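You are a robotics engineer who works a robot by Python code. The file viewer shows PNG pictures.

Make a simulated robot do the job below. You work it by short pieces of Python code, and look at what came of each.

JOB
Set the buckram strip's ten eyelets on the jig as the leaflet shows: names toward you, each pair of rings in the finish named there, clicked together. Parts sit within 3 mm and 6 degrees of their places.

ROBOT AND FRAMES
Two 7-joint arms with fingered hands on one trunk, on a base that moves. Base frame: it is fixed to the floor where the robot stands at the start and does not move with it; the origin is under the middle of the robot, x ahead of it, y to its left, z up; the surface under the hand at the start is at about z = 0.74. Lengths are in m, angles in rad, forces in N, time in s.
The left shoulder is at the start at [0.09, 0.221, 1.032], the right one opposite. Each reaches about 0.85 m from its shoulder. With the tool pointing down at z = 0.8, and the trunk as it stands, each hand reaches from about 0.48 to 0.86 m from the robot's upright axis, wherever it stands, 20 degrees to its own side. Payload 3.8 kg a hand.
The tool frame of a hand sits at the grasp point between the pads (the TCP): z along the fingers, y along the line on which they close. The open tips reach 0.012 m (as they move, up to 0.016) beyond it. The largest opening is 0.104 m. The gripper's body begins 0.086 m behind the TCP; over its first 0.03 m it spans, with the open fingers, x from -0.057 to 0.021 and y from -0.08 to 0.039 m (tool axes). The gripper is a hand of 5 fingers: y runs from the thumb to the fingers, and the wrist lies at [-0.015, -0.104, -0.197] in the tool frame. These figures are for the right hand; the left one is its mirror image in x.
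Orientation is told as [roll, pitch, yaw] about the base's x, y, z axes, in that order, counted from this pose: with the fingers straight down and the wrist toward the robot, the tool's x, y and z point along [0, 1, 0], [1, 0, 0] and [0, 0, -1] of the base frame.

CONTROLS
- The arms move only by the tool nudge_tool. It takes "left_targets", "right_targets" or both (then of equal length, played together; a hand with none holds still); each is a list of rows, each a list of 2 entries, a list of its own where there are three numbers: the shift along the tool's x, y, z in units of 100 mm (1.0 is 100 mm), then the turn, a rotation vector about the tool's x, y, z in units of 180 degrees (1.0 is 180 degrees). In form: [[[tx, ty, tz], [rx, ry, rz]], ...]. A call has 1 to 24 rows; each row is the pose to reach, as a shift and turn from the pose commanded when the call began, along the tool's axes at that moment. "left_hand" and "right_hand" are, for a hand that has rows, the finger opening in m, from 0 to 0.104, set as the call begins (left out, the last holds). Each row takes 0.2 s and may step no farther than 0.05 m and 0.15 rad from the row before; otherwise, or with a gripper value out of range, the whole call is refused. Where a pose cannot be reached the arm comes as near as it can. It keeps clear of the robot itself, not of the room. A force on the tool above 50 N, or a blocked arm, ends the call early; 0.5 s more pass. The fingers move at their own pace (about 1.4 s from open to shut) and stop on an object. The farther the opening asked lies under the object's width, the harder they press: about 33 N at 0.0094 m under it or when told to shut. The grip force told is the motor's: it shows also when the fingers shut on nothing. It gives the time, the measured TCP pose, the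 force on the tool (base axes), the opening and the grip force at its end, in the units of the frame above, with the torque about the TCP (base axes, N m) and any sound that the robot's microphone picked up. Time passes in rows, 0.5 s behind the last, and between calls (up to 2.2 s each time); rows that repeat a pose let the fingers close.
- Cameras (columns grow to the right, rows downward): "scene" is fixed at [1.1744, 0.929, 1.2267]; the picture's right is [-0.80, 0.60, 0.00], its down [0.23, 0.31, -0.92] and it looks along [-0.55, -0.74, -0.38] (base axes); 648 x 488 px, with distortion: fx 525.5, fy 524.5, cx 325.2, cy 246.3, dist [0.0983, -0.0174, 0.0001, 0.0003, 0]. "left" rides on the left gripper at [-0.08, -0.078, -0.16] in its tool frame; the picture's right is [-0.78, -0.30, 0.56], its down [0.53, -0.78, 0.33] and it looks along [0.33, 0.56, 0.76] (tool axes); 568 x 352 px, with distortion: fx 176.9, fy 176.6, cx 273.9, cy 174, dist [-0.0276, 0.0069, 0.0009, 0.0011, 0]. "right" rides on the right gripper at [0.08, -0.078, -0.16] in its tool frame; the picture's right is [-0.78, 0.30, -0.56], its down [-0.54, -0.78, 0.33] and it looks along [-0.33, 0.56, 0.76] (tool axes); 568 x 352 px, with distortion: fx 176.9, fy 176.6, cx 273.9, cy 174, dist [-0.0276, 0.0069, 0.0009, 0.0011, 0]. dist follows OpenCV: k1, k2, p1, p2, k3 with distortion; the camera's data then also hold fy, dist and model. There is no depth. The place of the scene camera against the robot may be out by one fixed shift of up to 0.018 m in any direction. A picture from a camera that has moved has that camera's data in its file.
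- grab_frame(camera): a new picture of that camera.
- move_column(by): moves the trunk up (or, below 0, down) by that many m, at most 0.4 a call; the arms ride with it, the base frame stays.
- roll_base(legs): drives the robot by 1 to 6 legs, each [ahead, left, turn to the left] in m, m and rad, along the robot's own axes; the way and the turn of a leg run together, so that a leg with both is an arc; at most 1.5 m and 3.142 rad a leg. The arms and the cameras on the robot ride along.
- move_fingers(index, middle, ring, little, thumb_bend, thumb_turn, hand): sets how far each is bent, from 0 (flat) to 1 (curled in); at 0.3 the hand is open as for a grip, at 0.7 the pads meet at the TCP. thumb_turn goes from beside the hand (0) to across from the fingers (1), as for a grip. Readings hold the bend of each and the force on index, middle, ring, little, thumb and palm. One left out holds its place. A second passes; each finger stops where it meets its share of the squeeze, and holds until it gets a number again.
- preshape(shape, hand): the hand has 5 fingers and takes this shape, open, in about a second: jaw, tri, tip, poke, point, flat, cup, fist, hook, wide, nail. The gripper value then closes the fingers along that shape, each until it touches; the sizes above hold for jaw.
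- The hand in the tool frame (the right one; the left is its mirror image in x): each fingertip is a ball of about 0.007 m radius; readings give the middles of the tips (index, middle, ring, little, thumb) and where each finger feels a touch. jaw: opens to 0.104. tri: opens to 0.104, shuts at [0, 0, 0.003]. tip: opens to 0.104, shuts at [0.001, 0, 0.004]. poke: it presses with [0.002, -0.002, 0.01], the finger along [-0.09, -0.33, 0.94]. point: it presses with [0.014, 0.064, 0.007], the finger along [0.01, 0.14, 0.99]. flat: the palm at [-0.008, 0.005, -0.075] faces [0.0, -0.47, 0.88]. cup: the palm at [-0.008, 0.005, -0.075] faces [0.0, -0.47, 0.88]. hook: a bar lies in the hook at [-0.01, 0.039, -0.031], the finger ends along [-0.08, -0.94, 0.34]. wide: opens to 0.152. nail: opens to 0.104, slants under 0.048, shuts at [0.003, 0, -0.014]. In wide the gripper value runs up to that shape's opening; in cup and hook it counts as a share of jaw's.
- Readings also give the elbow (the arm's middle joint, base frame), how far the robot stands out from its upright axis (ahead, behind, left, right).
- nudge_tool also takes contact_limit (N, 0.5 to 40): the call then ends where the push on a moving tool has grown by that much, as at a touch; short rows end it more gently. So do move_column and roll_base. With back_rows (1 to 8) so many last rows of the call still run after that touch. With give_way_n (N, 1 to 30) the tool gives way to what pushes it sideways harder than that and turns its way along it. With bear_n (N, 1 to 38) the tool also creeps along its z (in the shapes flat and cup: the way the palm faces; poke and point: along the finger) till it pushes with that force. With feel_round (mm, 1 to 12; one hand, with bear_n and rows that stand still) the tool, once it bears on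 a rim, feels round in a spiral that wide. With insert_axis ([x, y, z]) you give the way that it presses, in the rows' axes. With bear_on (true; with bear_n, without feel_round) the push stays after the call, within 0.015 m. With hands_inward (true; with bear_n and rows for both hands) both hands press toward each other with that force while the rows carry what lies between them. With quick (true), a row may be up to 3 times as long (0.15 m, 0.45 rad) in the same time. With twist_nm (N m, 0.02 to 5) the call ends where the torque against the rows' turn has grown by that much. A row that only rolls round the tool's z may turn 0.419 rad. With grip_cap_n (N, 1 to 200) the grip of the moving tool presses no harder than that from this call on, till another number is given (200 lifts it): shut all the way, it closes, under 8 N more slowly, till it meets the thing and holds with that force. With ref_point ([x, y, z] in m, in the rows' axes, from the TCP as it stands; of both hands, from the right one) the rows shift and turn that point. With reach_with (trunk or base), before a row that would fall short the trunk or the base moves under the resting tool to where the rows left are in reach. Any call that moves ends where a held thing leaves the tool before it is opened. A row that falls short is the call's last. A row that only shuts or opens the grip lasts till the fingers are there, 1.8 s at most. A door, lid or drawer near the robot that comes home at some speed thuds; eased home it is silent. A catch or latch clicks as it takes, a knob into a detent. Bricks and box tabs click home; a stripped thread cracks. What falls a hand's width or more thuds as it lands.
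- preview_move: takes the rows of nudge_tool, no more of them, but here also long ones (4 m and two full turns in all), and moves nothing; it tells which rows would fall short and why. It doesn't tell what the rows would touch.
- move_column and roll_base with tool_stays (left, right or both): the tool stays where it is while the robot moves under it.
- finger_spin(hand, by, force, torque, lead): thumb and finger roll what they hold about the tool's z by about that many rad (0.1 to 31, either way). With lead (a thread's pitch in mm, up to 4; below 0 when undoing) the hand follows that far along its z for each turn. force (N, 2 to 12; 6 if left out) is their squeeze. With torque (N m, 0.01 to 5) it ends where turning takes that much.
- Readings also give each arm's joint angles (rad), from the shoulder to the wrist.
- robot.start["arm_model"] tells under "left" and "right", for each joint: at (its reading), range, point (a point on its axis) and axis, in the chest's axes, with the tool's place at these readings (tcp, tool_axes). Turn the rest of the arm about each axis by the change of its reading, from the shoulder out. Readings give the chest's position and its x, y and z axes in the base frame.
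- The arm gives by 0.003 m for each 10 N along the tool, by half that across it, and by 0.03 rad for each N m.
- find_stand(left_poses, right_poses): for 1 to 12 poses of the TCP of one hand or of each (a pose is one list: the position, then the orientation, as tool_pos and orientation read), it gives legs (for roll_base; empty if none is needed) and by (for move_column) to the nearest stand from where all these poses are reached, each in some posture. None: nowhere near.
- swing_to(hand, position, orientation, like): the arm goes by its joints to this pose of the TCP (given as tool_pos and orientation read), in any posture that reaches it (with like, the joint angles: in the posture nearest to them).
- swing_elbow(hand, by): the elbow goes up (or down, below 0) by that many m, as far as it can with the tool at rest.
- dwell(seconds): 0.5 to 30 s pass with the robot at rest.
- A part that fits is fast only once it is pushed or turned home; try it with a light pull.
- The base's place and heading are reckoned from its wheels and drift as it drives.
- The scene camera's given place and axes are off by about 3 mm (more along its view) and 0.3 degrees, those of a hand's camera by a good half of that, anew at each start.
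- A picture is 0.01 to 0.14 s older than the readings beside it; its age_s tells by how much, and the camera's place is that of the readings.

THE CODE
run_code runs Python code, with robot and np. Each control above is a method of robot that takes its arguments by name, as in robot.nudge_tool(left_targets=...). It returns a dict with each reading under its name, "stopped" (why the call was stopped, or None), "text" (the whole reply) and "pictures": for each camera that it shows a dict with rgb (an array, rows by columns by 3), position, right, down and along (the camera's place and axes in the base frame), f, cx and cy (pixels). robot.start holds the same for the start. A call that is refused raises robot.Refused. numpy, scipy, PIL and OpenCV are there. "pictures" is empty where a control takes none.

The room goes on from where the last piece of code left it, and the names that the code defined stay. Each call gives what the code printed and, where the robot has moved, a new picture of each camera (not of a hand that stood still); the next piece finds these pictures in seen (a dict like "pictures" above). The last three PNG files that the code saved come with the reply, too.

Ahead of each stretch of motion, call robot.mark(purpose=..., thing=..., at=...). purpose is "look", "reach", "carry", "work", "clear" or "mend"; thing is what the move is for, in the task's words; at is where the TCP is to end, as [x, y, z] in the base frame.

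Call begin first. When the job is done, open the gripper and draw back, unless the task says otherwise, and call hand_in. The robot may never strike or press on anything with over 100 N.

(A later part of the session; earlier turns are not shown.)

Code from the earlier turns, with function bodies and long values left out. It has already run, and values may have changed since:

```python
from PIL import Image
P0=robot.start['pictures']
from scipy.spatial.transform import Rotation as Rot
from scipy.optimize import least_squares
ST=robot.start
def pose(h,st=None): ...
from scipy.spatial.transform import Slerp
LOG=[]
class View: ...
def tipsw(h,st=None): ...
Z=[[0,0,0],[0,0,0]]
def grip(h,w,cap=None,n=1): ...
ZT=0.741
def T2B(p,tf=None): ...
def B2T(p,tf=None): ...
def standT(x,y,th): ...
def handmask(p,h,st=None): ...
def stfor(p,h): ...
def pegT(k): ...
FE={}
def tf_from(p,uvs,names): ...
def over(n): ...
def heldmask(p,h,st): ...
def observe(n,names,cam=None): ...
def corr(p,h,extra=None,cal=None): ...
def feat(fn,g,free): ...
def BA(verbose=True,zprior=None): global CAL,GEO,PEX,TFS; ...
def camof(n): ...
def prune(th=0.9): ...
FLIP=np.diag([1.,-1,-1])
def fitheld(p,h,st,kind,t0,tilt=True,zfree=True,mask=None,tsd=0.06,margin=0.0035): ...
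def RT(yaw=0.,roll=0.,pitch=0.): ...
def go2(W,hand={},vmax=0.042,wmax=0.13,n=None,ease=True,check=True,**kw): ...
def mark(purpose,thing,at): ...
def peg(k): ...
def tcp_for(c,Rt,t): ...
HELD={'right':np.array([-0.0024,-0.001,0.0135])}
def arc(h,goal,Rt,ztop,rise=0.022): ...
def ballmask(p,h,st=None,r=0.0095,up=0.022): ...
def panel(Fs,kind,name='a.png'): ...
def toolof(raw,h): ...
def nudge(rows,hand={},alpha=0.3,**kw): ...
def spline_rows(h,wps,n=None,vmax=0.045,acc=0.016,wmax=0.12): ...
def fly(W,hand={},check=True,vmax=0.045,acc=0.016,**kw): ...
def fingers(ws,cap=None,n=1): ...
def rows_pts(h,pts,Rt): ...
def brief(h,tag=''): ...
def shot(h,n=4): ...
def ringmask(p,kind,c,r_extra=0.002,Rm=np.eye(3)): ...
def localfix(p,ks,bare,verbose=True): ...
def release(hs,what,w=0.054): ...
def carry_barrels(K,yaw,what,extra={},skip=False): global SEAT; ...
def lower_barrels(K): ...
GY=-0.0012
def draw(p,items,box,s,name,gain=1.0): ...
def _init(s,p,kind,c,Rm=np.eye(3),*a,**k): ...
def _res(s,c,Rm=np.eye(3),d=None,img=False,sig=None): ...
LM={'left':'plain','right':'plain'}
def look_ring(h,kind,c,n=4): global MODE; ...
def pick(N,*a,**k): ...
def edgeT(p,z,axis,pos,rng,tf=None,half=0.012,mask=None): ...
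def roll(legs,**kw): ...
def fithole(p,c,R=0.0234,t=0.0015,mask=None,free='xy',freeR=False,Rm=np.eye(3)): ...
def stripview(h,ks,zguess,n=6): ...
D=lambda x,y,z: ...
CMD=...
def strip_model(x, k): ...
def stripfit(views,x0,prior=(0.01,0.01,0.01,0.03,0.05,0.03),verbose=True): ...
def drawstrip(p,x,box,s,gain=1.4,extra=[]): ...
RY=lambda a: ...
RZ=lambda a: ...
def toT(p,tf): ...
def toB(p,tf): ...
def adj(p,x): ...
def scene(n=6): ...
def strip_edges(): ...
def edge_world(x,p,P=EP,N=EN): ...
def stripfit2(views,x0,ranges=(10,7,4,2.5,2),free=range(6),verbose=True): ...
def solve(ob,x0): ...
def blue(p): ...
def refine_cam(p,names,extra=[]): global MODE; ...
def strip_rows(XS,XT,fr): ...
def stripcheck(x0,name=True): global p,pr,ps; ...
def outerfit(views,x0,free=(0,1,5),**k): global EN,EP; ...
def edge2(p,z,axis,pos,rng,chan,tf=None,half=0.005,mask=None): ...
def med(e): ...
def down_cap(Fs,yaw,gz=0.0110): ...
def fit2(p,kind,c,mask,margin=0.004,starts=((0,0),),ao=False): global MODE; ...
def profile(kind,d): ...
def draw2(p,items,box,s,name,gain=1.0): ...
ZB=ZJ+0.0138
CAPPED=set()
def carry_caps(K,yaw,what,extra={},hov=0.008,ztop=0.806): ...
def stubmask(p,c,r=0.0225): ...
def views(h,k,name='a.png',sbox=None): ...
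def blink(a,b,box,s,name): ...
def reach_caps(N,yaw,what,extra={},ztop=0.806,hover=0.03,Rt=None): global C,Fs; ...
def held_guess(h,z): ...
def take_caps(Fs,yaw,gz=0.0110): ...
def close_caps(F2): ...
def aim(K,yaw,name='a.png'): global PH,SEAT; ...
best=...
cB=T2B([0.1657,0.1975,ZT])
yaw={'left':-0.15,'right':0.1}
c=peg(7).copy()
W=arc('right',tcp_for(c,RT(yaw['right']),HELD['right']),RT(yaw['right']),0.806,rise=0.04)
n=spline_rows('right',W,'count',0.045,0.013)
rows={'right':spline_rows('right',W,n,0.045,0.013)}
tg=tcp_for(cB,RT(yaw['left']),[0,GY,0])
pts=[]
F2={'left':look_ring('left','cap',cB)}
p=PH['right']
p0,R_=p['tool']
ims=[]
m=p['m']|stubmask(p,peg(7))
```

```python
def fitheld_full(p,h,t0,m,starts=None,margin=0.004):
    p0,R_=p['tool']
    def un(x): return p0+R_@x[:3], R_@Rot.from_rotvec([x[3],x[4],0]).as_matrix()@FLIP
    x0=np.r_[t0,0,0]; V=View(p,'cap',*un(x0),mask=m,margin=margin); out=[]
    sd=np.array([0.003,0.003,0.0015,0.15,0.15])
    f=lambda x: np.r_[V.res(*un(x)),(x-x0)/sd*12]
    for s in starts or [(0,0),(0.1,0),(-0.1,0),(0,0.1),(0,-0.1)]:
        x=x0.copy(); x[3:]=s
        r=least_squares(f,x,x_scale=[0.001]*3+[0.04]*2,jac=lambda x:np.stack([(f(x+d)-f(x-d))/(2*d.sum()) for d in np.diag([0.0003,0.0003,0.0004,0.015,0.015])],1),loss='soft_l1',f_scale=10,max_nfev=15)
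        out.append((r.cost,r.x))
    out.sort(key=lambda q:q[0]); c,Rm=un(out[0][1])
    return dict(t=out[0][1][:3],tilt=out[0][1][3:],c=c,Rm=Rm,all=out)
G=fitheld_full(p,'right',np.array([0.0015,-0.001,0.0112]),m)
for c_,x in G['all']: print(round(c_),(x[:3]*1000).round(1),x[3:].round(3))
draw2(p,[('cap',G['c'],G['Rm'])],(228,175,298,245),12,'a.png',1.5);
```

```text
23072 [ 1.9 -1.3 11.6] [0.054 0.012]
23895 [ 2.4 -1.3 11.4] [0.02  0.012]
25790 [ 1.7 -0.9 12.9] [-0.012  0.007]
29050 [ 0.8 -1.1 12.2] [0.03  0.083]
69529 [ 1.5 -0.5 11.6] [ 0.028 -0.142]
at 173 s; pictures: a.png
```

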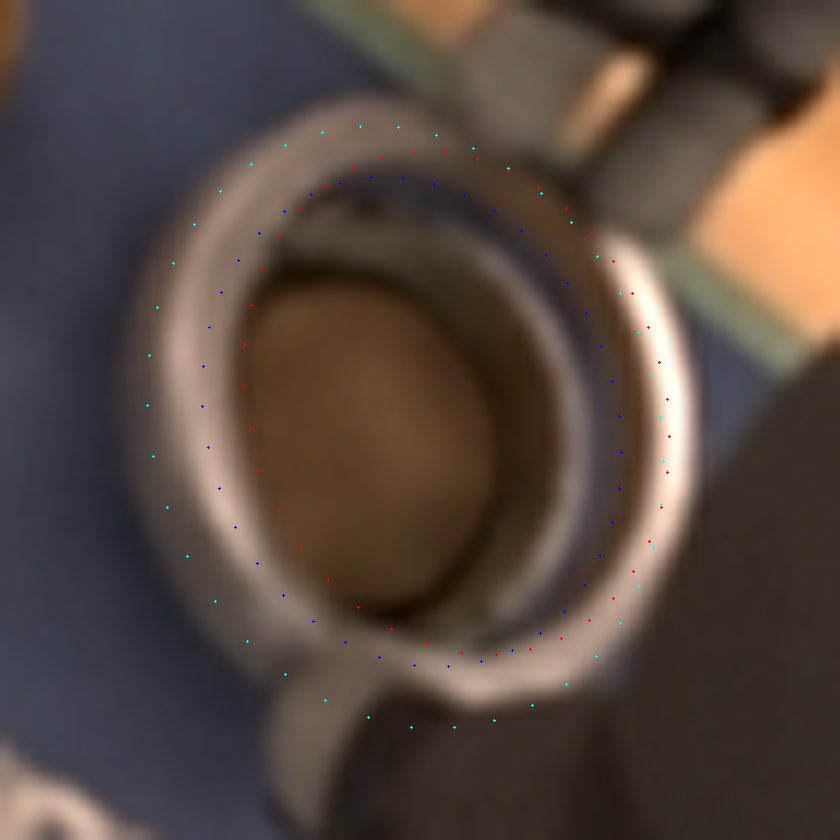

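```python
SEAT['right']=(SEAT['right'][0]+D(-0.0004,0.0004,0),SEAT['right'][1])
def heard(): return [l for l in ST['text'].split('\n') if l.startswith('heard')]
def press_caps(hs,what,lim=5,zs=(0.0115,0.008,0.005,0.0025,0.0005,-0.001,-0.0025)):
    mark('work',what,SEAT[hs[-1]][0])
    nudge({h:rows_pts(h,[SEAT[h][0]+[0,0,z] for z in zs],SEAT[h][1]) for h in hs},contact_limit=lim)
    for h in hs: brief(h); print('   off seat',((pose(h)[0]-SEAT[h][0])*1000).round(1),'torque',ST[h+'_torque'])
def views2(hs,name='a.png'):
    ims=[]; P={}
    for h in hs:
        p=shot(h,5); P[h]=p; box=(245,165,335,265) if h=='left' else (213,165,303,265); ims.append(draw2(p,[],box,8,None,1.7))
    Image.fromarray(np.hstack(ims)).save(name); return P
press_caps(['right'],'nickel cap: press till it clicks')
P1=views2(['right'])
```

```text
STOP: stopped in row 7 (right hand): the force on the tool changed by as much as was asked; the commanded pose now lies on the row's line, as far along as the tool got
 t 174.7 right [0.8021, 0.2679, 0.7736] F [-0.4, -0.2, 0.9] gap 0.0474 grip 6.2 ff [3.2, 2.1, 0.0, 0.1, 4.6, 0.1] elb z 1.0154
    | right_touch: [[0.0074, 0.026, 0.006], [-0.0067, 0.0249, 0.0058], -, -, [0.0025, -0.0274, 0.005]]
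    | heard: snap
    | stopped in row 7 (right hand): the force on the tool changed by as much as was asked; the commanded pose now lies on the row's line, as far along as the tool got
   off seat [0.7 0.3 0.9] torque [-0.03, -0.01, 0.0]
at 175 s; pictures: scene, right, a.png
```

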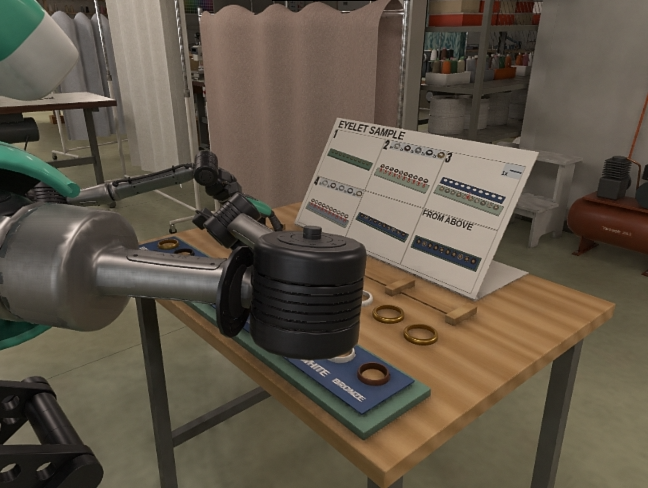

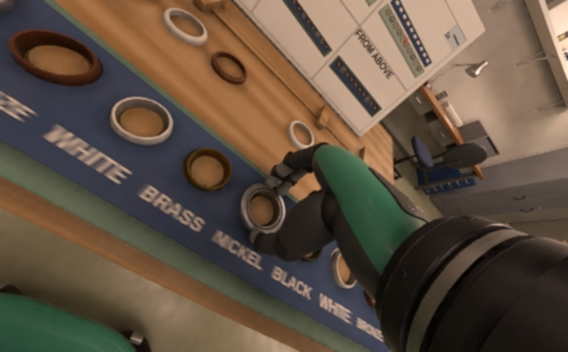

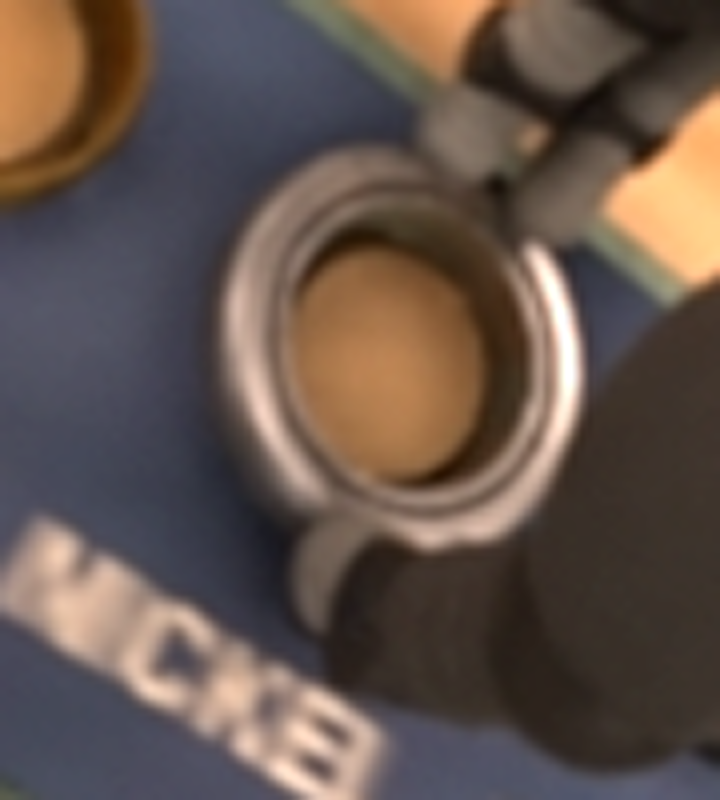

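```python
def pull(hs,what,extra={},dz=0.0035):
    global SEAT0,P0,P1
    SEAT0={h:(np.r_[0.5*(CMD[h][0]+SEAT[h][0])[:2],CMD[h][0][2]],SEAT[h][1]) for h in hs}
    P0={h:shot(h,5) for h in hs}
    mark('work',what,SEAT0[hs[-1]][0]+[0,0,dz])
    rows={h:rows_pts(h,[SEAT0[h][0]+[0,0,z] for z in (dz/2,dz)],SEAT0[h][1]) for h in hs}; rows.update(extra)
    nudge(rows,contact_limit=3)
    P1={h:shot(h,5) for h in hs}; ims=[]
    for h in hs:
        brief(h); print('   rose',((P1[h]['tool'][0]-P0[h]['tool'][0])*1000).round(1))
        box=(252,172,322,252) if h=='left' else (226,172,296,252)
        ims+=[draw2(P0[h],[],box,7,None,1.8),draw2(P1[h],[],box,7,None,1.8)]
    Image.fromarray(np.hstack(ims)).save('a.png')
pL=CMD['left'][0]
pull(['right'],'nickel cap: light pull to check the click',extra={'left':rows_pts('left',[pL+[0,0,z] for z in (-0.0008,-0.0015)],RT(-0.15))})
brief('left')
```

```text
t 175.6 right [0.8011, 0.2683, 0.7799] F [-0.5, -0.3, 1.3] gap 0.0437 grip 5.0 ff [1.6, 1.1, 0.0, 0.0, 3.6, 0.0] elb z 1.0181
    | right_touch: [[0.008, 0.024, 0.0055], [-0.0074, 0.0216, 0.0061], -, -, [0.0025, -0.0279, 0.0098]]
   rose [-0.5  0.6  5. ]
 t 175.6 left [0.6807, -0.0609, 0.7533] F [1.3, -0.2, 1.4] gap 0.0684 grip 0.1 ff [0.1, 0.9, 0.0, 0.1, 0.0, 0.0] elb z 0.8867
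    | left_touch: [-, [0.0117, 0.0413, 0.0124], -, -, -]
at 176 s; pictures: scene, right, a.png
```

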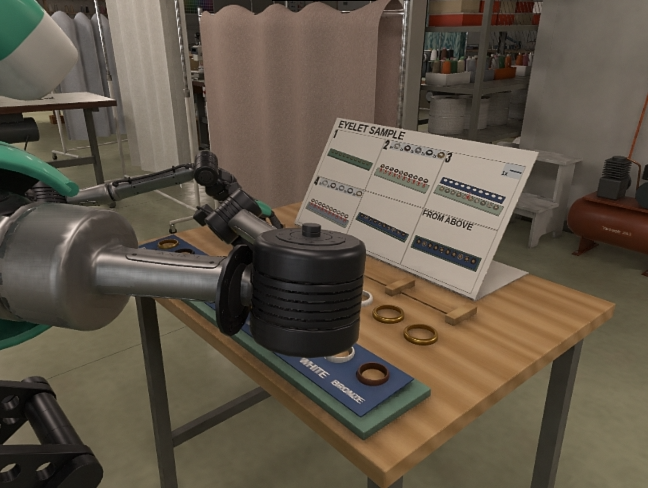

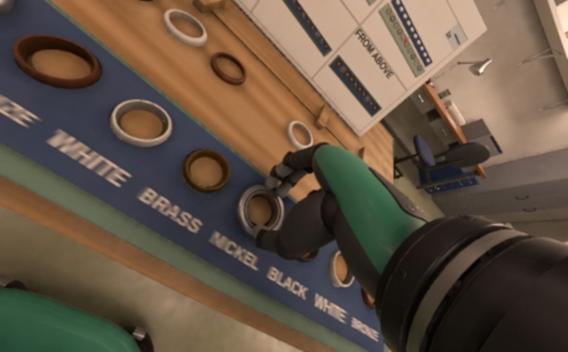

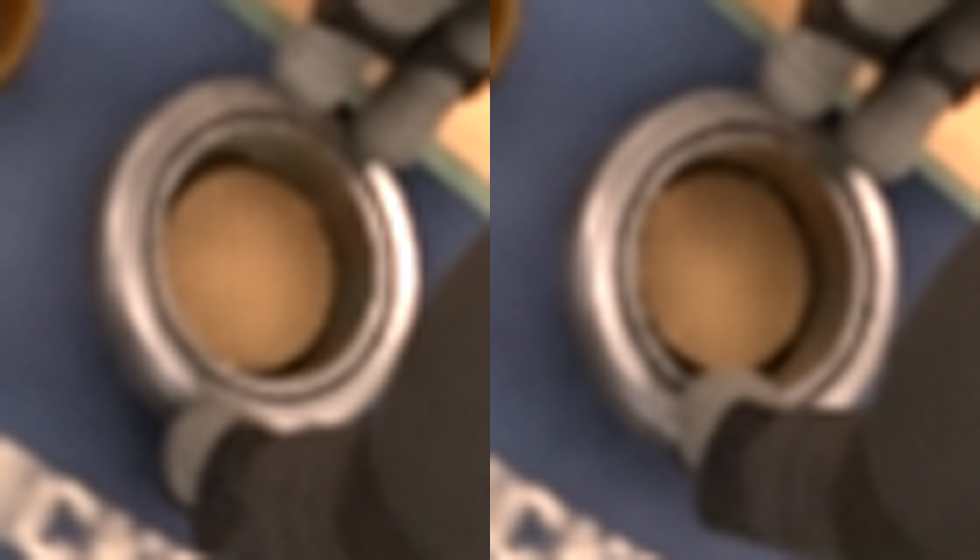

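```python
CAPPED.add(7)
mark('mend','black cap: grip again; let go of the nickel eyelet',CMD['left'][0])
pR=CMD['right'][0]
nudge({'left':[Z,Z],'right':rows_pts('right',[pR+[0,0,-0.0015]]*2,SEAT['right'][1])},{'left':0.0,'right':0.068},grip_cap_n=6)
brief('left'); brief('right')
def held_fit(hs,z={}):
    G={}
    for h in hs:
        p0,R_=CMD[h]; g=held_guess(h,0.011); c=p0+R_@g; c[2]=ZT
        G[h]=look_ring(h,'cap',c); HELD[h]=G[h]['t']
        print(h,'guess',(g*1000).round(1),'held',(G[h]['t']*1000).round(1),'e',round(G[h]['e'],1),'tips',ST[h+'_fingertips'][:2],ST[h+'_fingertips'][4])
    panel(G,'cap'); return G
G=held_fit(['left'])
P1=views2(['right'],'b.png')
```

```text
t 176.5 left [0.6806, -0.061, 0.7533] F [-0.5, -0.2, 1.8] gap 0.0517 grip 0.2 ff [1.0, 1.2, 0.0, 0.1, 1.4, 0.0] elb z 0.8867
    | left_touch: [[-0.0077, 0.0253, 0.0071], [0.0094, 0.0292, 0.0095], -, -, [-0.0016, -0.0291, 0.0052]]
 t 176.5 right [0.8007, 0.2683, 0.7775] F [-2.3, -1.9, 4.1] gap 0.0506 grip 0.2 ff [0.1, 0.3, 0.0, 0.0, 4.2, 0.0] elb z 1.0175
    | right_touch: [-, [-0.0112, 0.0313, 0.0109], -, -, [-0.0002, -0.0305, 0.0079]]
left guess [ 0.1 -2.7 11. ] held [-0.1 -4.6 11.5] e 4.6 tips [[-0.0085, 0.0316, 0.0034], [0.0089, 0.031, 0.0036]] [0.0001, -0.0347, 0.0027]
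at 177 s; pictures: scene, right, left, a.png, b.png
```

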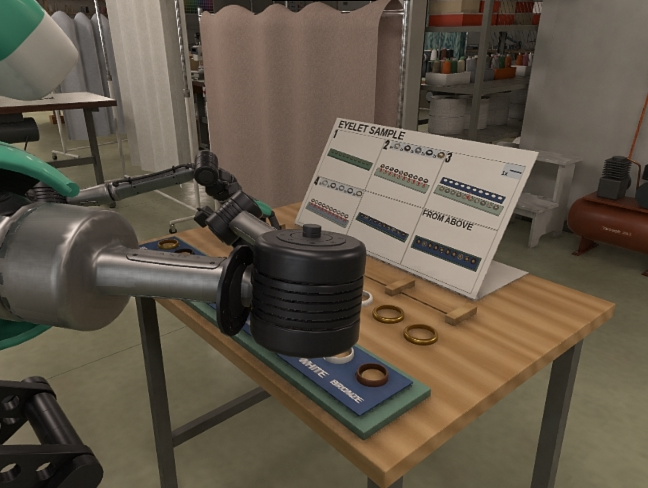

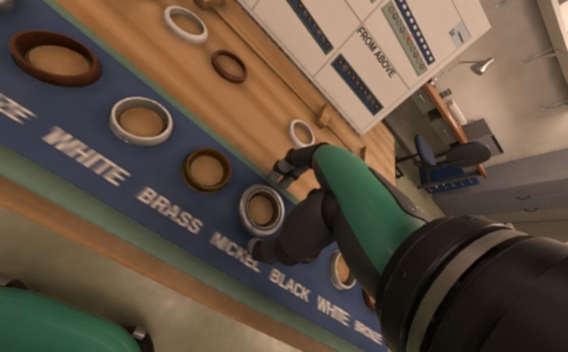

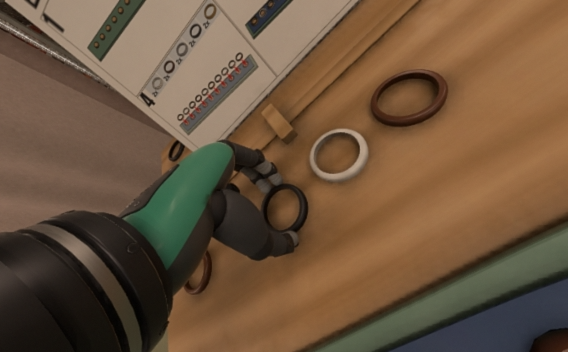

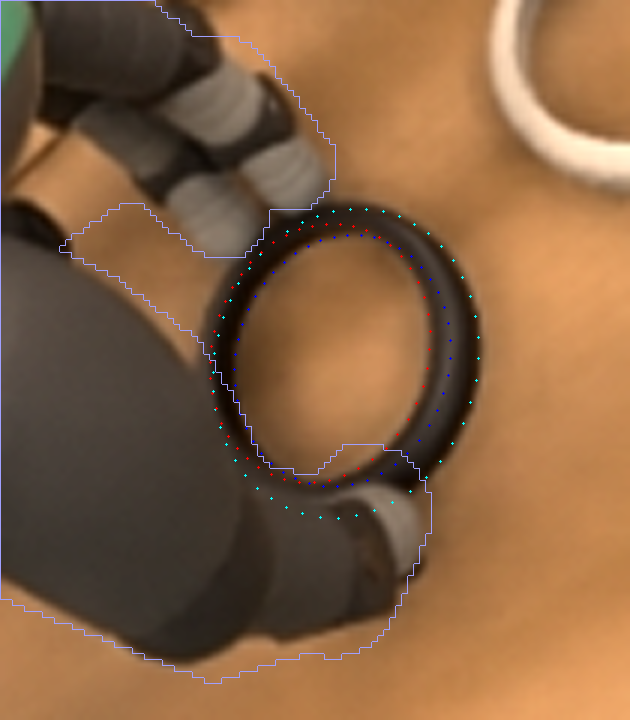

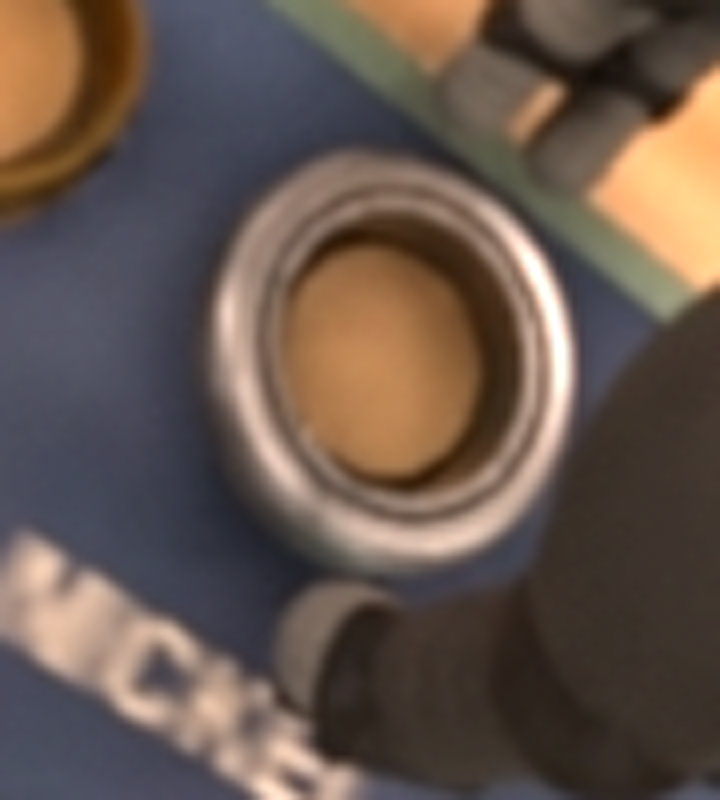

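```python
r=robot.grab_frame(camera='left'); print([k for k in r]); print(r['text'][:1500])
```

```text
['stopped', 'text', 'taken', 'pictures']
taken
at 177 s; pictures: none, as the robot has not moved
```

```python
YAW={'left':-0.15,'right':0.1}; FS={}
def travel(carry={},reach={},what='',extra={},ztop=0.806,hov=0.008,purpose=None):
    """carry: hand->(place,yaw); reach: hand->(cap,yaw)"""
    W={}; pre=(0.003,0.009)
    for h,(k,y) in carry.items():
        YAW[h]=y; c=peg(k).copy(); c[2]=ZB+hov; W[h]=(tcp_for(c,RT(y),HELD[h]),RT(y),0.031)
    for h,(n,y) in reach.items():
        YAW[h]=y; LM[h]='orth' if ('white' in n or 'nickel' in n) else 'plain'; W[h]=(tcp_for(T2B(FE[n][1]),RT(y),[0,GY,0.03]),RT(y),0.022)
    for h,(g,R_) in extra.items(): W[h]=(g,R_,0.022)
    save=dict(CMD); rows={}
    try:
        for h in W: CMD[h]=(save[h][0]+[0,0,pre[-1]],save[h][1])
        WP={}
        for h,(g,R_,rise) in W.items():
            p0,R0_=CMD[h]; d=g-p0; d[2]=0; L=np.linalg.norm(d); u=d/max(L,1e-6); k_=min(0.025,L/3); sl=Slerp([0,1],Rot.from_matrix([R0_,R_])); zt=max(ztop,g[2])
            WP[h]=([(np.r_[p0[:2],max(min(p0[2]+rise,zt),ztop-0.012)],R0_)] if p0[2]<ztop-0.012 else [])+[(np.r_[(p0+u*k_)[:2],max(ztop,p0[2])],sl(0.12).as_matrix()),(np.r_[(g-u*k_)[:2],zt],sl(0.92).as_matrix()),(g,R_)]
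        n=max(spline_rows(h,w,'count',0.045,0.016) for h,w in WP.items())
        for h,w in WP.items():
            rs=spline_rows(h,w,n,0.045,0.016); up=save[h][1].T@[0,0,1.]
            rows[h]=[[list(map(float,up*z/0.1)),[0.,0.,0.]] for z in pre]+[[list(map(float,np.array(r_[0])+up*pre[-1]/0.1)),r_[1]] for r_ in rs]
    finally: CMD.update(save)
    pv=robot.preview_move(**{h+'_targets':r_ for h,r_ in rows.items()})['text']
    if not pv.startswith('every row is in reach'): raise RuntimeError(pv)
    h=(list(carry) or list(reach) or list(extra))[0]
    mark(purpose or ('carry' if carry else 'reach'),what,W[h][0]-[0,0,0.015 if carry else 0.019 if reach else 0])
    nudge(rows,{h:0.068 for h in reach})
    for h in W: brief(h)
    if ST['stopped']: raise RuntimeError(ST['stopped'])
    ok=True
    if reach:
        for h,(n,y) in reach.items():
            c=T2B(FE[n][1]); FS[h]=look_ring(h,'cap',c); e=B2T(FS[h]['c'])-B2T(c); print(h,n,'seen-expected',(e*1000).round(1),'e',round(FS[h]['e'],1)); ok&=np.linalg.norm(e)<0.004
        panel({h:FS[h] for h in reach},'cap','b.png')
    if carry: ok&=aim({h:k for h,(k,y) in carry.items()},YAW)
    return ok
print(travel({'left':(2,-0.15)},{'right':('c_whiteR',0.1)},'black cap to BLACK; other hand to a white cap'))
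```

```text
t 179.2 left [0.8494, -0.0931, 0.7876] F [-0.4, 0.4, 0.0] gap 0.0477 grip 5.0 ff [2.4, 1.6, 0.0, 0.0, 4.2, 0.0] elb z 0.9637
    | left_touch: [[-0.0081, 0.0251, 0.0054], [0.0065, 0.0242, 0.0059], -, -, [-0.0007, -0.0289, 0.005]]
 t 179.2 right [0.631, 0.2533, 0.7733] F [0.3, 0.8, 0.3] gap 0.0682 grip 0.0 ff [0.0, 0.0, 0.0, 0.1, 0.0, 0.0] elb z 1.0177
right c_whiteR seen-expected [-0.3 -1.2  0. ] e 2.8
    left 4 [0.4 1.7] 2.9
    left 5 [0.4 1. ] 7.4
left place 2 offset T [0.4 1.4 0. ] held was [-0.1 -4.6 11.5] now [-0.3 -4.  11.5] e 1.9 gap 0.0477 grip 5.0
   move [ -1.3  -0.4 -15.1]
True
at 179 s; pictures: scene, right, left, b.png, a.png
```

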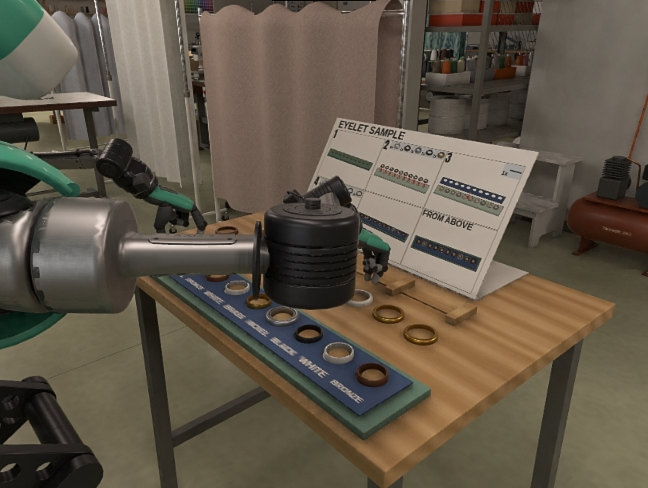

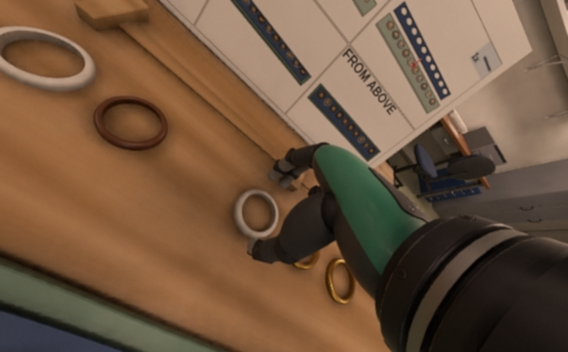

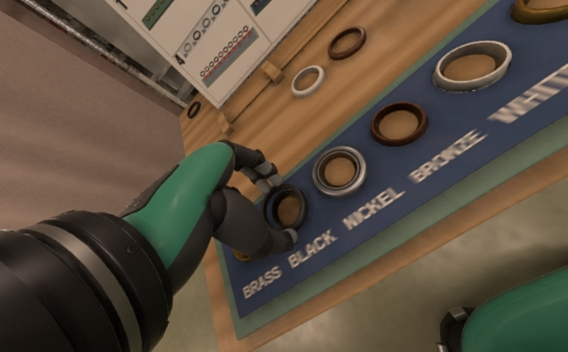

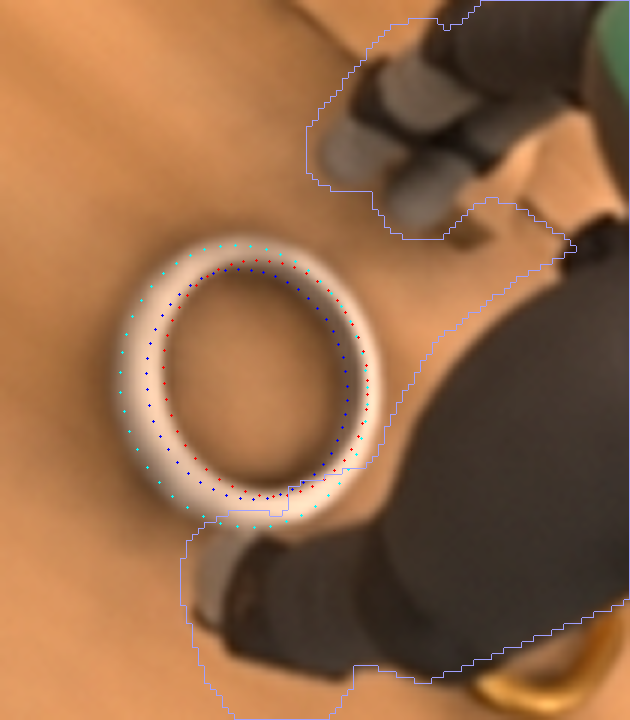

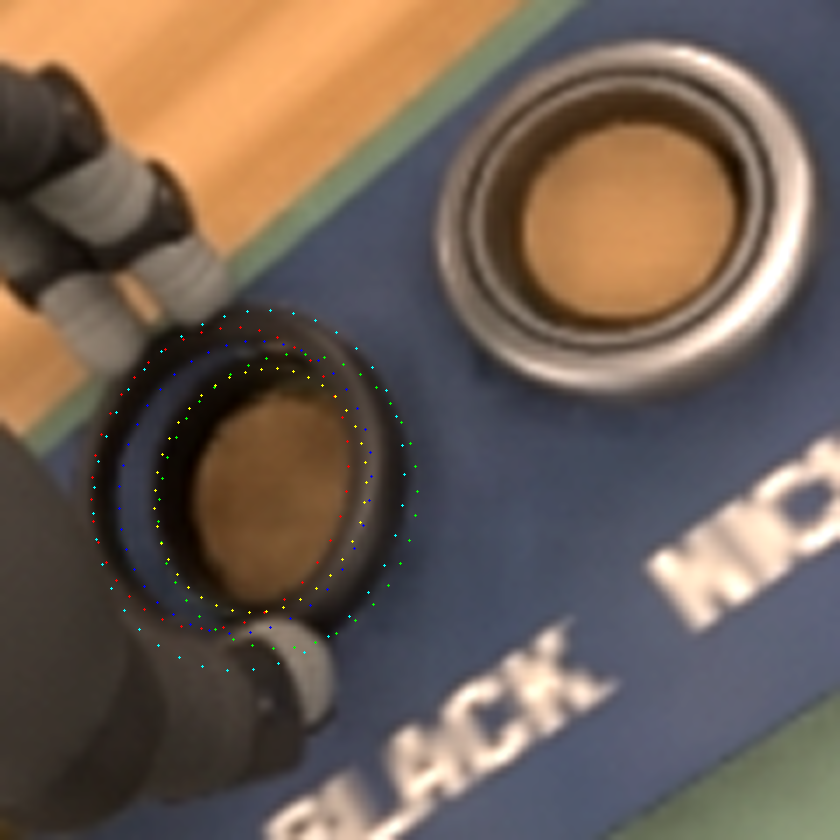

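```python
def press_down(hs,ds,what,lim=5,gz=0.0098,zs=(0.0115,0.008,0.005,0.0025,0.0005,-0.001,-0.0025,-0.0035)):
    global F2
    rows={h:rows_pts(h,[SEAT[h][0]+[0,0,z] for z in zs],SEAT[h][1]) for h in hs}; TG={}
    for h in ds:
        F=FS[h]; TG[h]=tcp_for(F['c'],RT(YAW[h]),[0,GY,0])+(CMD[h][0]-F['p']['tool'][0])*[1,1,0]+[0,0,gz]
        rows[h]=rows_pts(h,[TG[h]+[0,0,z] for z in ((0.0152,0.0102,0.0055,0.002,0.0005,0,0,0)[:len(zs)] if hs else (0.0152,0.0102,0.0055,0.002,0.0))],RT(YAW[h]))
    if hs: mark('work',what,SEAT[hs[-1]][0])
    else: mark('reach',what,TG[ds[-1]])
    nudge(rows,contact_limit=lim)
    for h in hs: brief(h); print('   off seat',((pose(h)[0]-SEAT[h][0])*1000).round(1),'torque',ST[h+'_torque'])
    F2={h:look_ring(h,'cap',FS[h]['c']) for h in ds}; ok=True
    for h in ds:
        print(h,'at grip height',(F2[h]['t']*1000).round(1),'e',round(F2[h]['e'],1),'F',ST[h+'_ft_force'],ST[h+'_finger forces'],ST[h+'_tool_pos'][2],ST.get(h+'_touch'))
        ok&=np.linalg.norm(F2[h]['t'][:2]-[0,GY])<0.004
    if ds: panel(F2,'cap','b.png')
    if hs: views2(hs)
    return ok
print(press_down(['left'],['right'],'black cap: press till it clicks'),heard())
```

```text
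STOP: stopped in row 8 (left hand): the force on the tool changed by as much as was asked; the commanded pose now lies on the row's line, as far along as the tool got
 t 181.4 left [0.8456, -0.0919, 0.7727] F [0.8, 1.2, 0.4] gap 0.0477 grip 4.9 ff [2.5, 1.5, 0.0, 0.1, 5.0, 0.0] elb z 0.9594
    | left_touch: [[-0.0069, 0.0256, 0.0061], [0.0074, 0.0253, 0.0064], -, -, [-0.0015, -0.0295, 0.006]]
    | heard: snap
    | stopped in row 8 (left hand): the force on the tool changed by as much as was asked; the commanded pose now lies on the row's line, as far along as the tool got
   off seat [-0.7  0.4 -0.3] torque [-0.02, -0.01, -0.03]
right at grip height [ 1.2 -1.5 10.9] e 2.6 F [1.3, -0.6, 1.7] [0.0, 1.0, 0.0, 0.0, 0.0, 0.1] 0.7518 [None, [-0.0118, 0.0411, 0.0122], None, None, None]
True ['heard: snap']
at 181 s; pictures: scene, right, left, b.png, a.png
```

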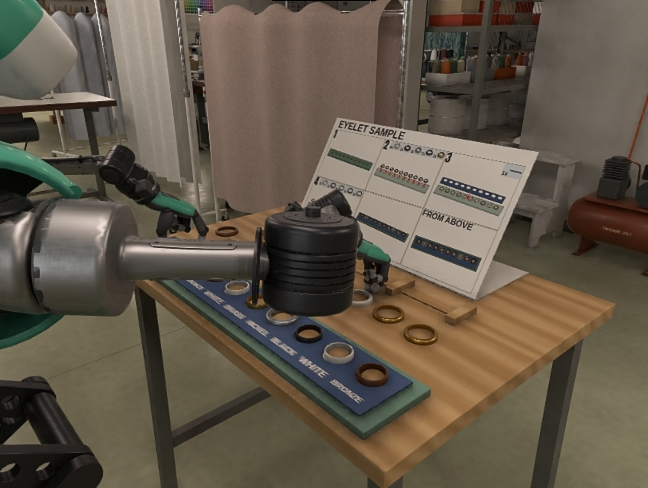

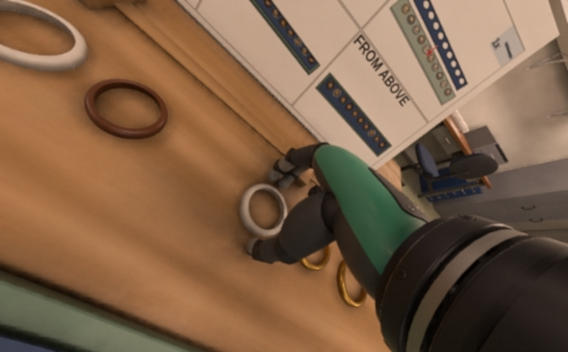

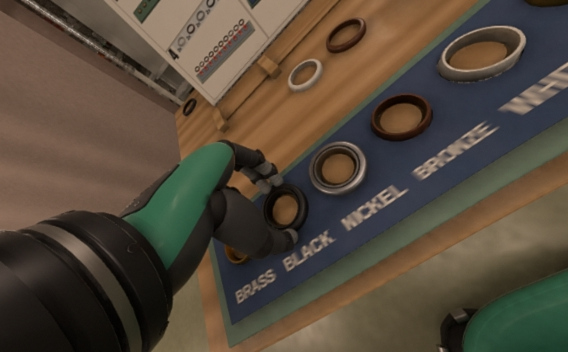

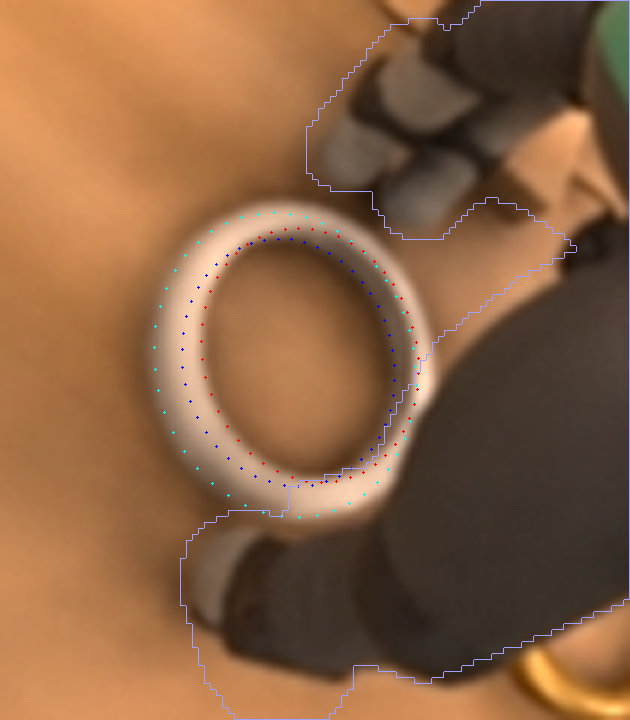

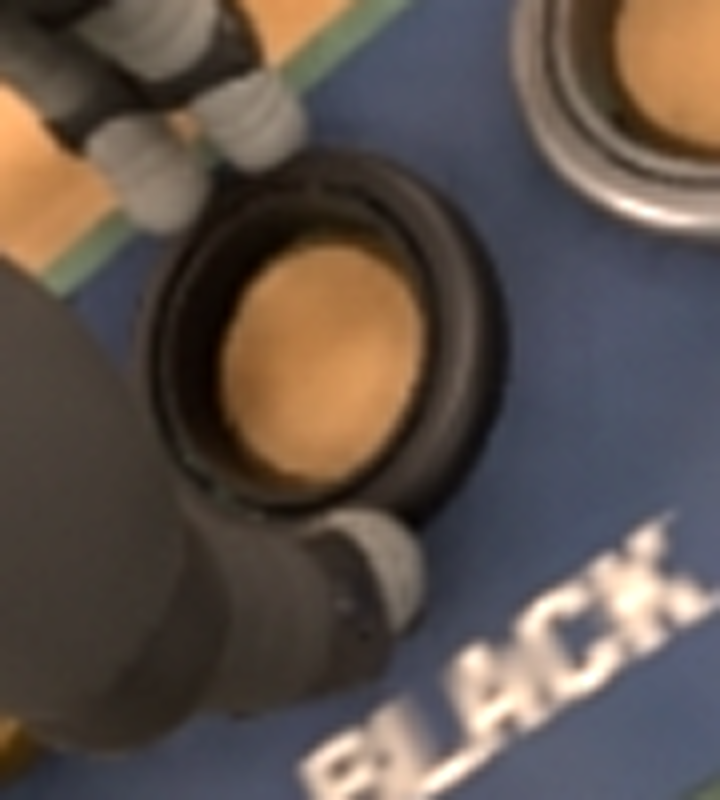

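```python
def pull_close(hs,cs,what,dz=0.0025):
    global SEAT0,P0,P1
    SEAT0={h:(np.r_[0.5*(CMD[h][0]+SEAT[h][0])[:2],CMD[h][0][2]],SEAT[h][1]) for h in hs}
    P0={h:shot(h,5) for h in hs}
    mark('work',what,SEAT0[hs[-1]][0]+[0,0,dz])
    rows={h:rows_pts(h,[SEAT0[h][0]+[0,0,z] for z in (dz/2,dz)],SEAT0[h][1]) for h in hs}; rows.update({h:[Z,Z] for h in cs})
    nudge(rows,{h:0.0 for h in cs},**({'grip_cap_n':6} if cs else {}))
    P1={h:shot(h,5) for h in hs}; ims=[]
    for h in hs:
        brief(h); print('   rose',((P1[h]['tool'][0]-P0[h]['tool'][0])*1000).round(1))
        box=(252,172,322,252) if h=='left' else (226,172,296,252)
        ims+=[draw2(P0[h],[],box,7,None,2.0),draw2(P1[h],[],box,7,None,2.0)]
    Image.fromarray(np.hstack(ims)).save('c.png')
    for h in cs: brief(h)
def let_go(hs,cs,what,dz=0.002):
    mark('clear',what,SEAT0[hs[-1]][0])
    nudge({h:rows_pts(h,[CMD[h][0]-[0,0,dz]]*2,SEAT0[h][1]) for h in hs},{h:0.068 for h in hs})
    for h in hs+cs: brief(h)
    views2(hs,'b.png')
    if cs: held_fit(cs)
pull_close(['left'],['right'],'black cap: light pull to check the click')
```

```text
t 182.4 left [0.8469, -0.0921, 0.7745] F [1.9, 0.0, -1.7] gap 0.0469 grip 5.1 ff [2.0, 0.8, 0.0, 0.0, 3.9, 0.0] elb z 0.9551
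    | left_touch: [[-0.0077, 0.0237, 0.0049], [0.0069, 0.0244, 0.0061], -, -, [-0.0006, -0.0287, 0.0063]]
   rose [ 0.2 -0.1  1.9]
 t 182.4 right [0.6318, 0.2564, 0.7518] F [0.4, -0.4, 0.3] gap 0.0511 grip 0.8 ff [0.9, 0.9, 0.0, 0.0, 1.1, 0.1] elb z 1.0048
    | right_touch: [[0.0083, 0.0254, 0.0062], [-0.0088, 0.0271, 0.0087], -, -, [0.0014, -0.0302, 0.0063]]
at 182 s; pictures: scene, right, c.png
```

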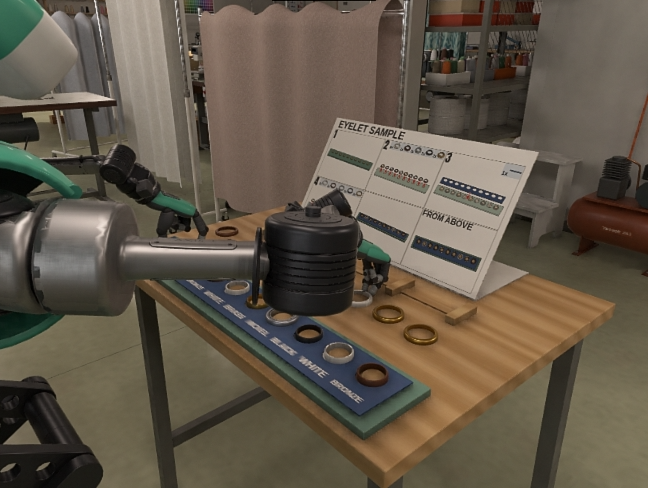

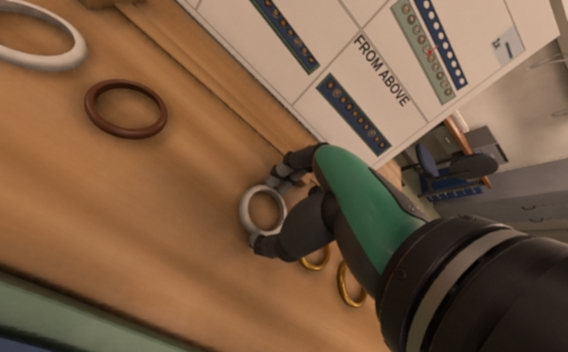

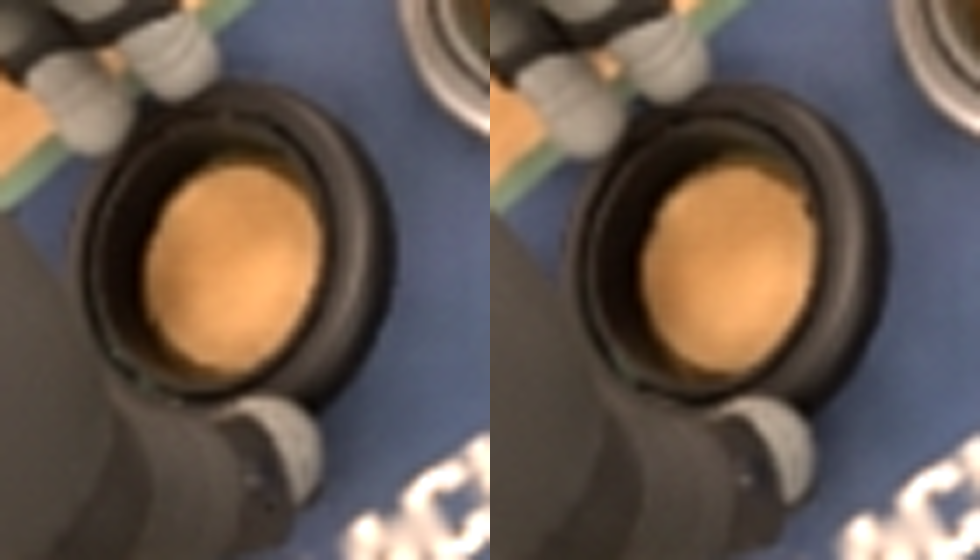

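```python
let_go(['left'],['right'],'black eyelet'); CAPPED.add(2)
```

```text
t 183.3 left [0.8457, -0.0936, 0.7742] F [-0.3, -0.4, 0.7] gap 0.0604 grip 0.1 ff [0.1, 0.0, 0.0, 0.1, 0.0, 0.1] elb z 0.9551
 t 183.3 right [0.6318, 0.2564, 0.7518] F [-0.3, 0.3, 0.9] gap 0.0478 grip 4.4 ff [3.1, 1.9, 0.1, 0.0, 4.5, 0.1] elb z 1.0048
    | right_touch: [[0.0076, 0.0254, 0.0053], [-0.0067, 0.0241, 0.0059], -, -, [0.0009, -0.0286, 0.0055]]
right guess [-0.  -3.6 11. ] held [ 1.1 -3.1 11. ] e 2.8 tips [[0.0082, 0.0293, 0.0044], [-0.0092, 0.03, 0.0041]] [0.0003, -0.0349, 0.003]
at 183 s; pictures: scene, right, left, b.png, a.png
```

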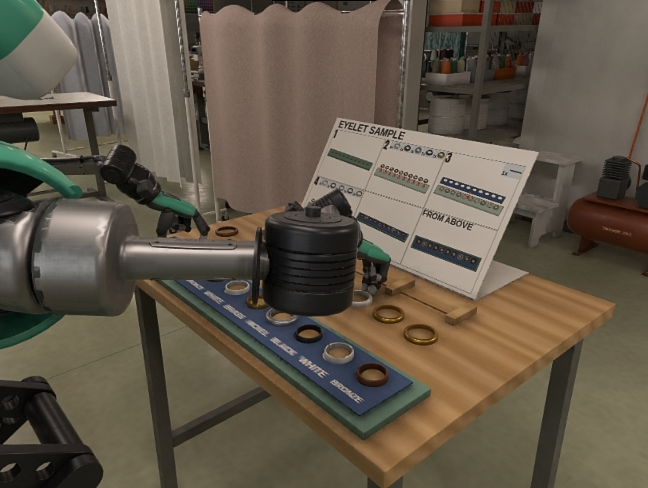

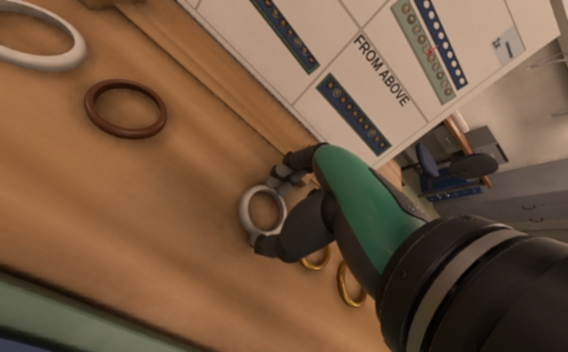

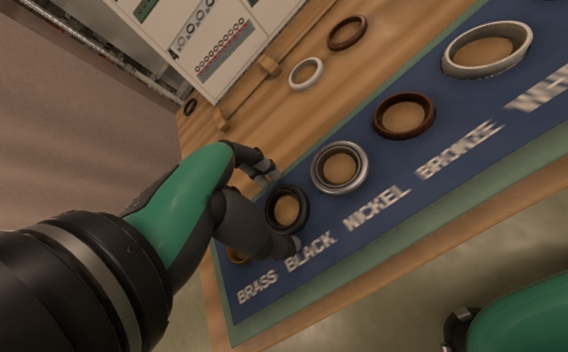

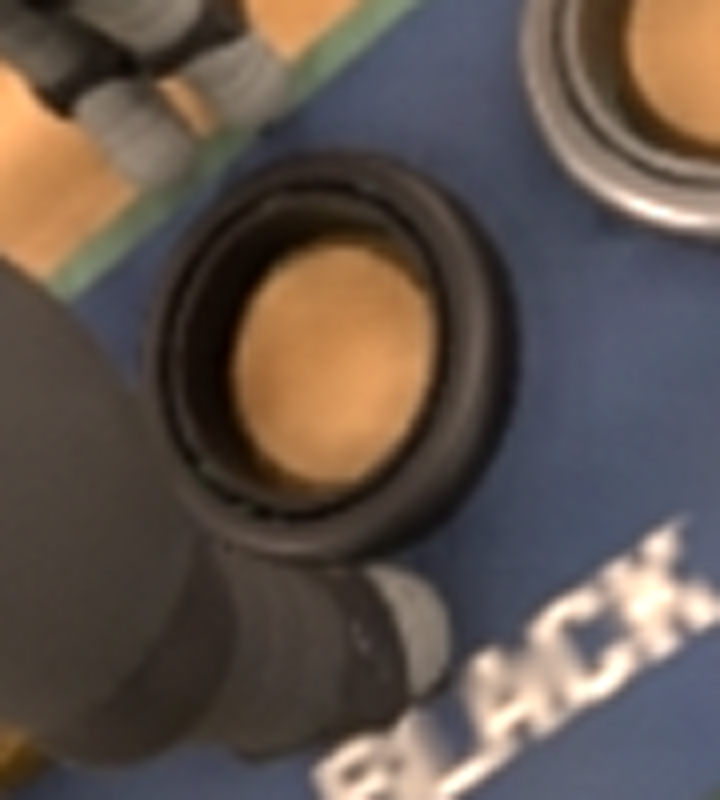

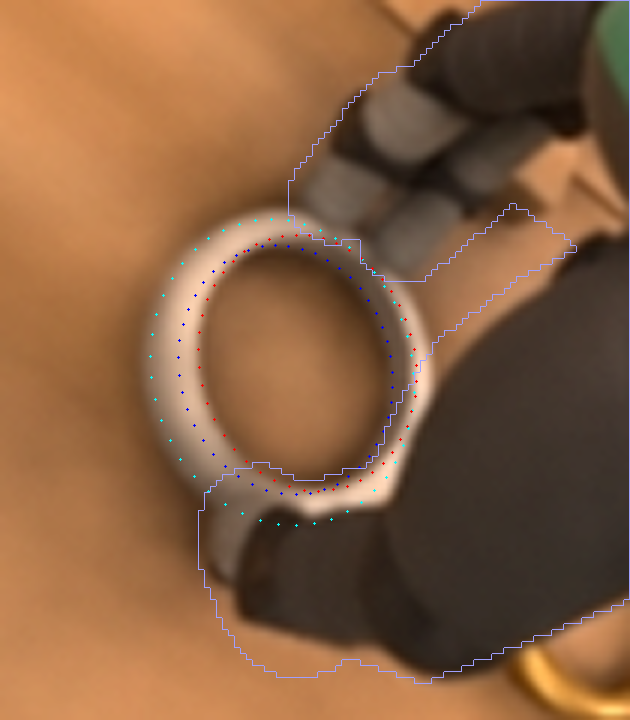

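```python
print(travel({'right':(9,0.1)},{'left':('c_whiteL',-0.15)},'white cap to WHITE; other hand to the second white cap'))
```

```text
t 186.1 right [0.7817, 0.4087, 0.7858] F [-0.7, -0.1, -0.7] gap 0.0469 grip 5.0 ff [2.6, 1.6, 0.0, 0.0, 4.2, 0.0] elb z 1.0217
    | right_touch: [[0.0077, 0.0247, 0.0059], [-0.0069, 0.0237, 0.0062], -, -, [0.0025, -0.0288, 0.0061]]
 t 186.1 left [0.6621, 0.0189, 0.7724] F [-0.7, 0.1, -0.6] gap 0.0702 grip 0.0 ff [0.1, 0.0, 0.0, 0.0, 0.0, 0.0] elb z 0.8858
left c_whiteL seen-expected [-2.2 -0.5  0. ] e 3.1
    right 6 [-0.5  0.8] 3.3
    right 8 [-1.3 -0.2] 2.3
right place 9 offset T [-1.1  0.   0. ] held was [ 1.1 -3.1 11. ] now [ 2.2 -3.1 11. ] e 3.4 gap 0.0469 grip 5.0
   move [  0.5   0.2 -14.8]
True
at 186 s; pictures: scene, right, left, b.png, a.png
```

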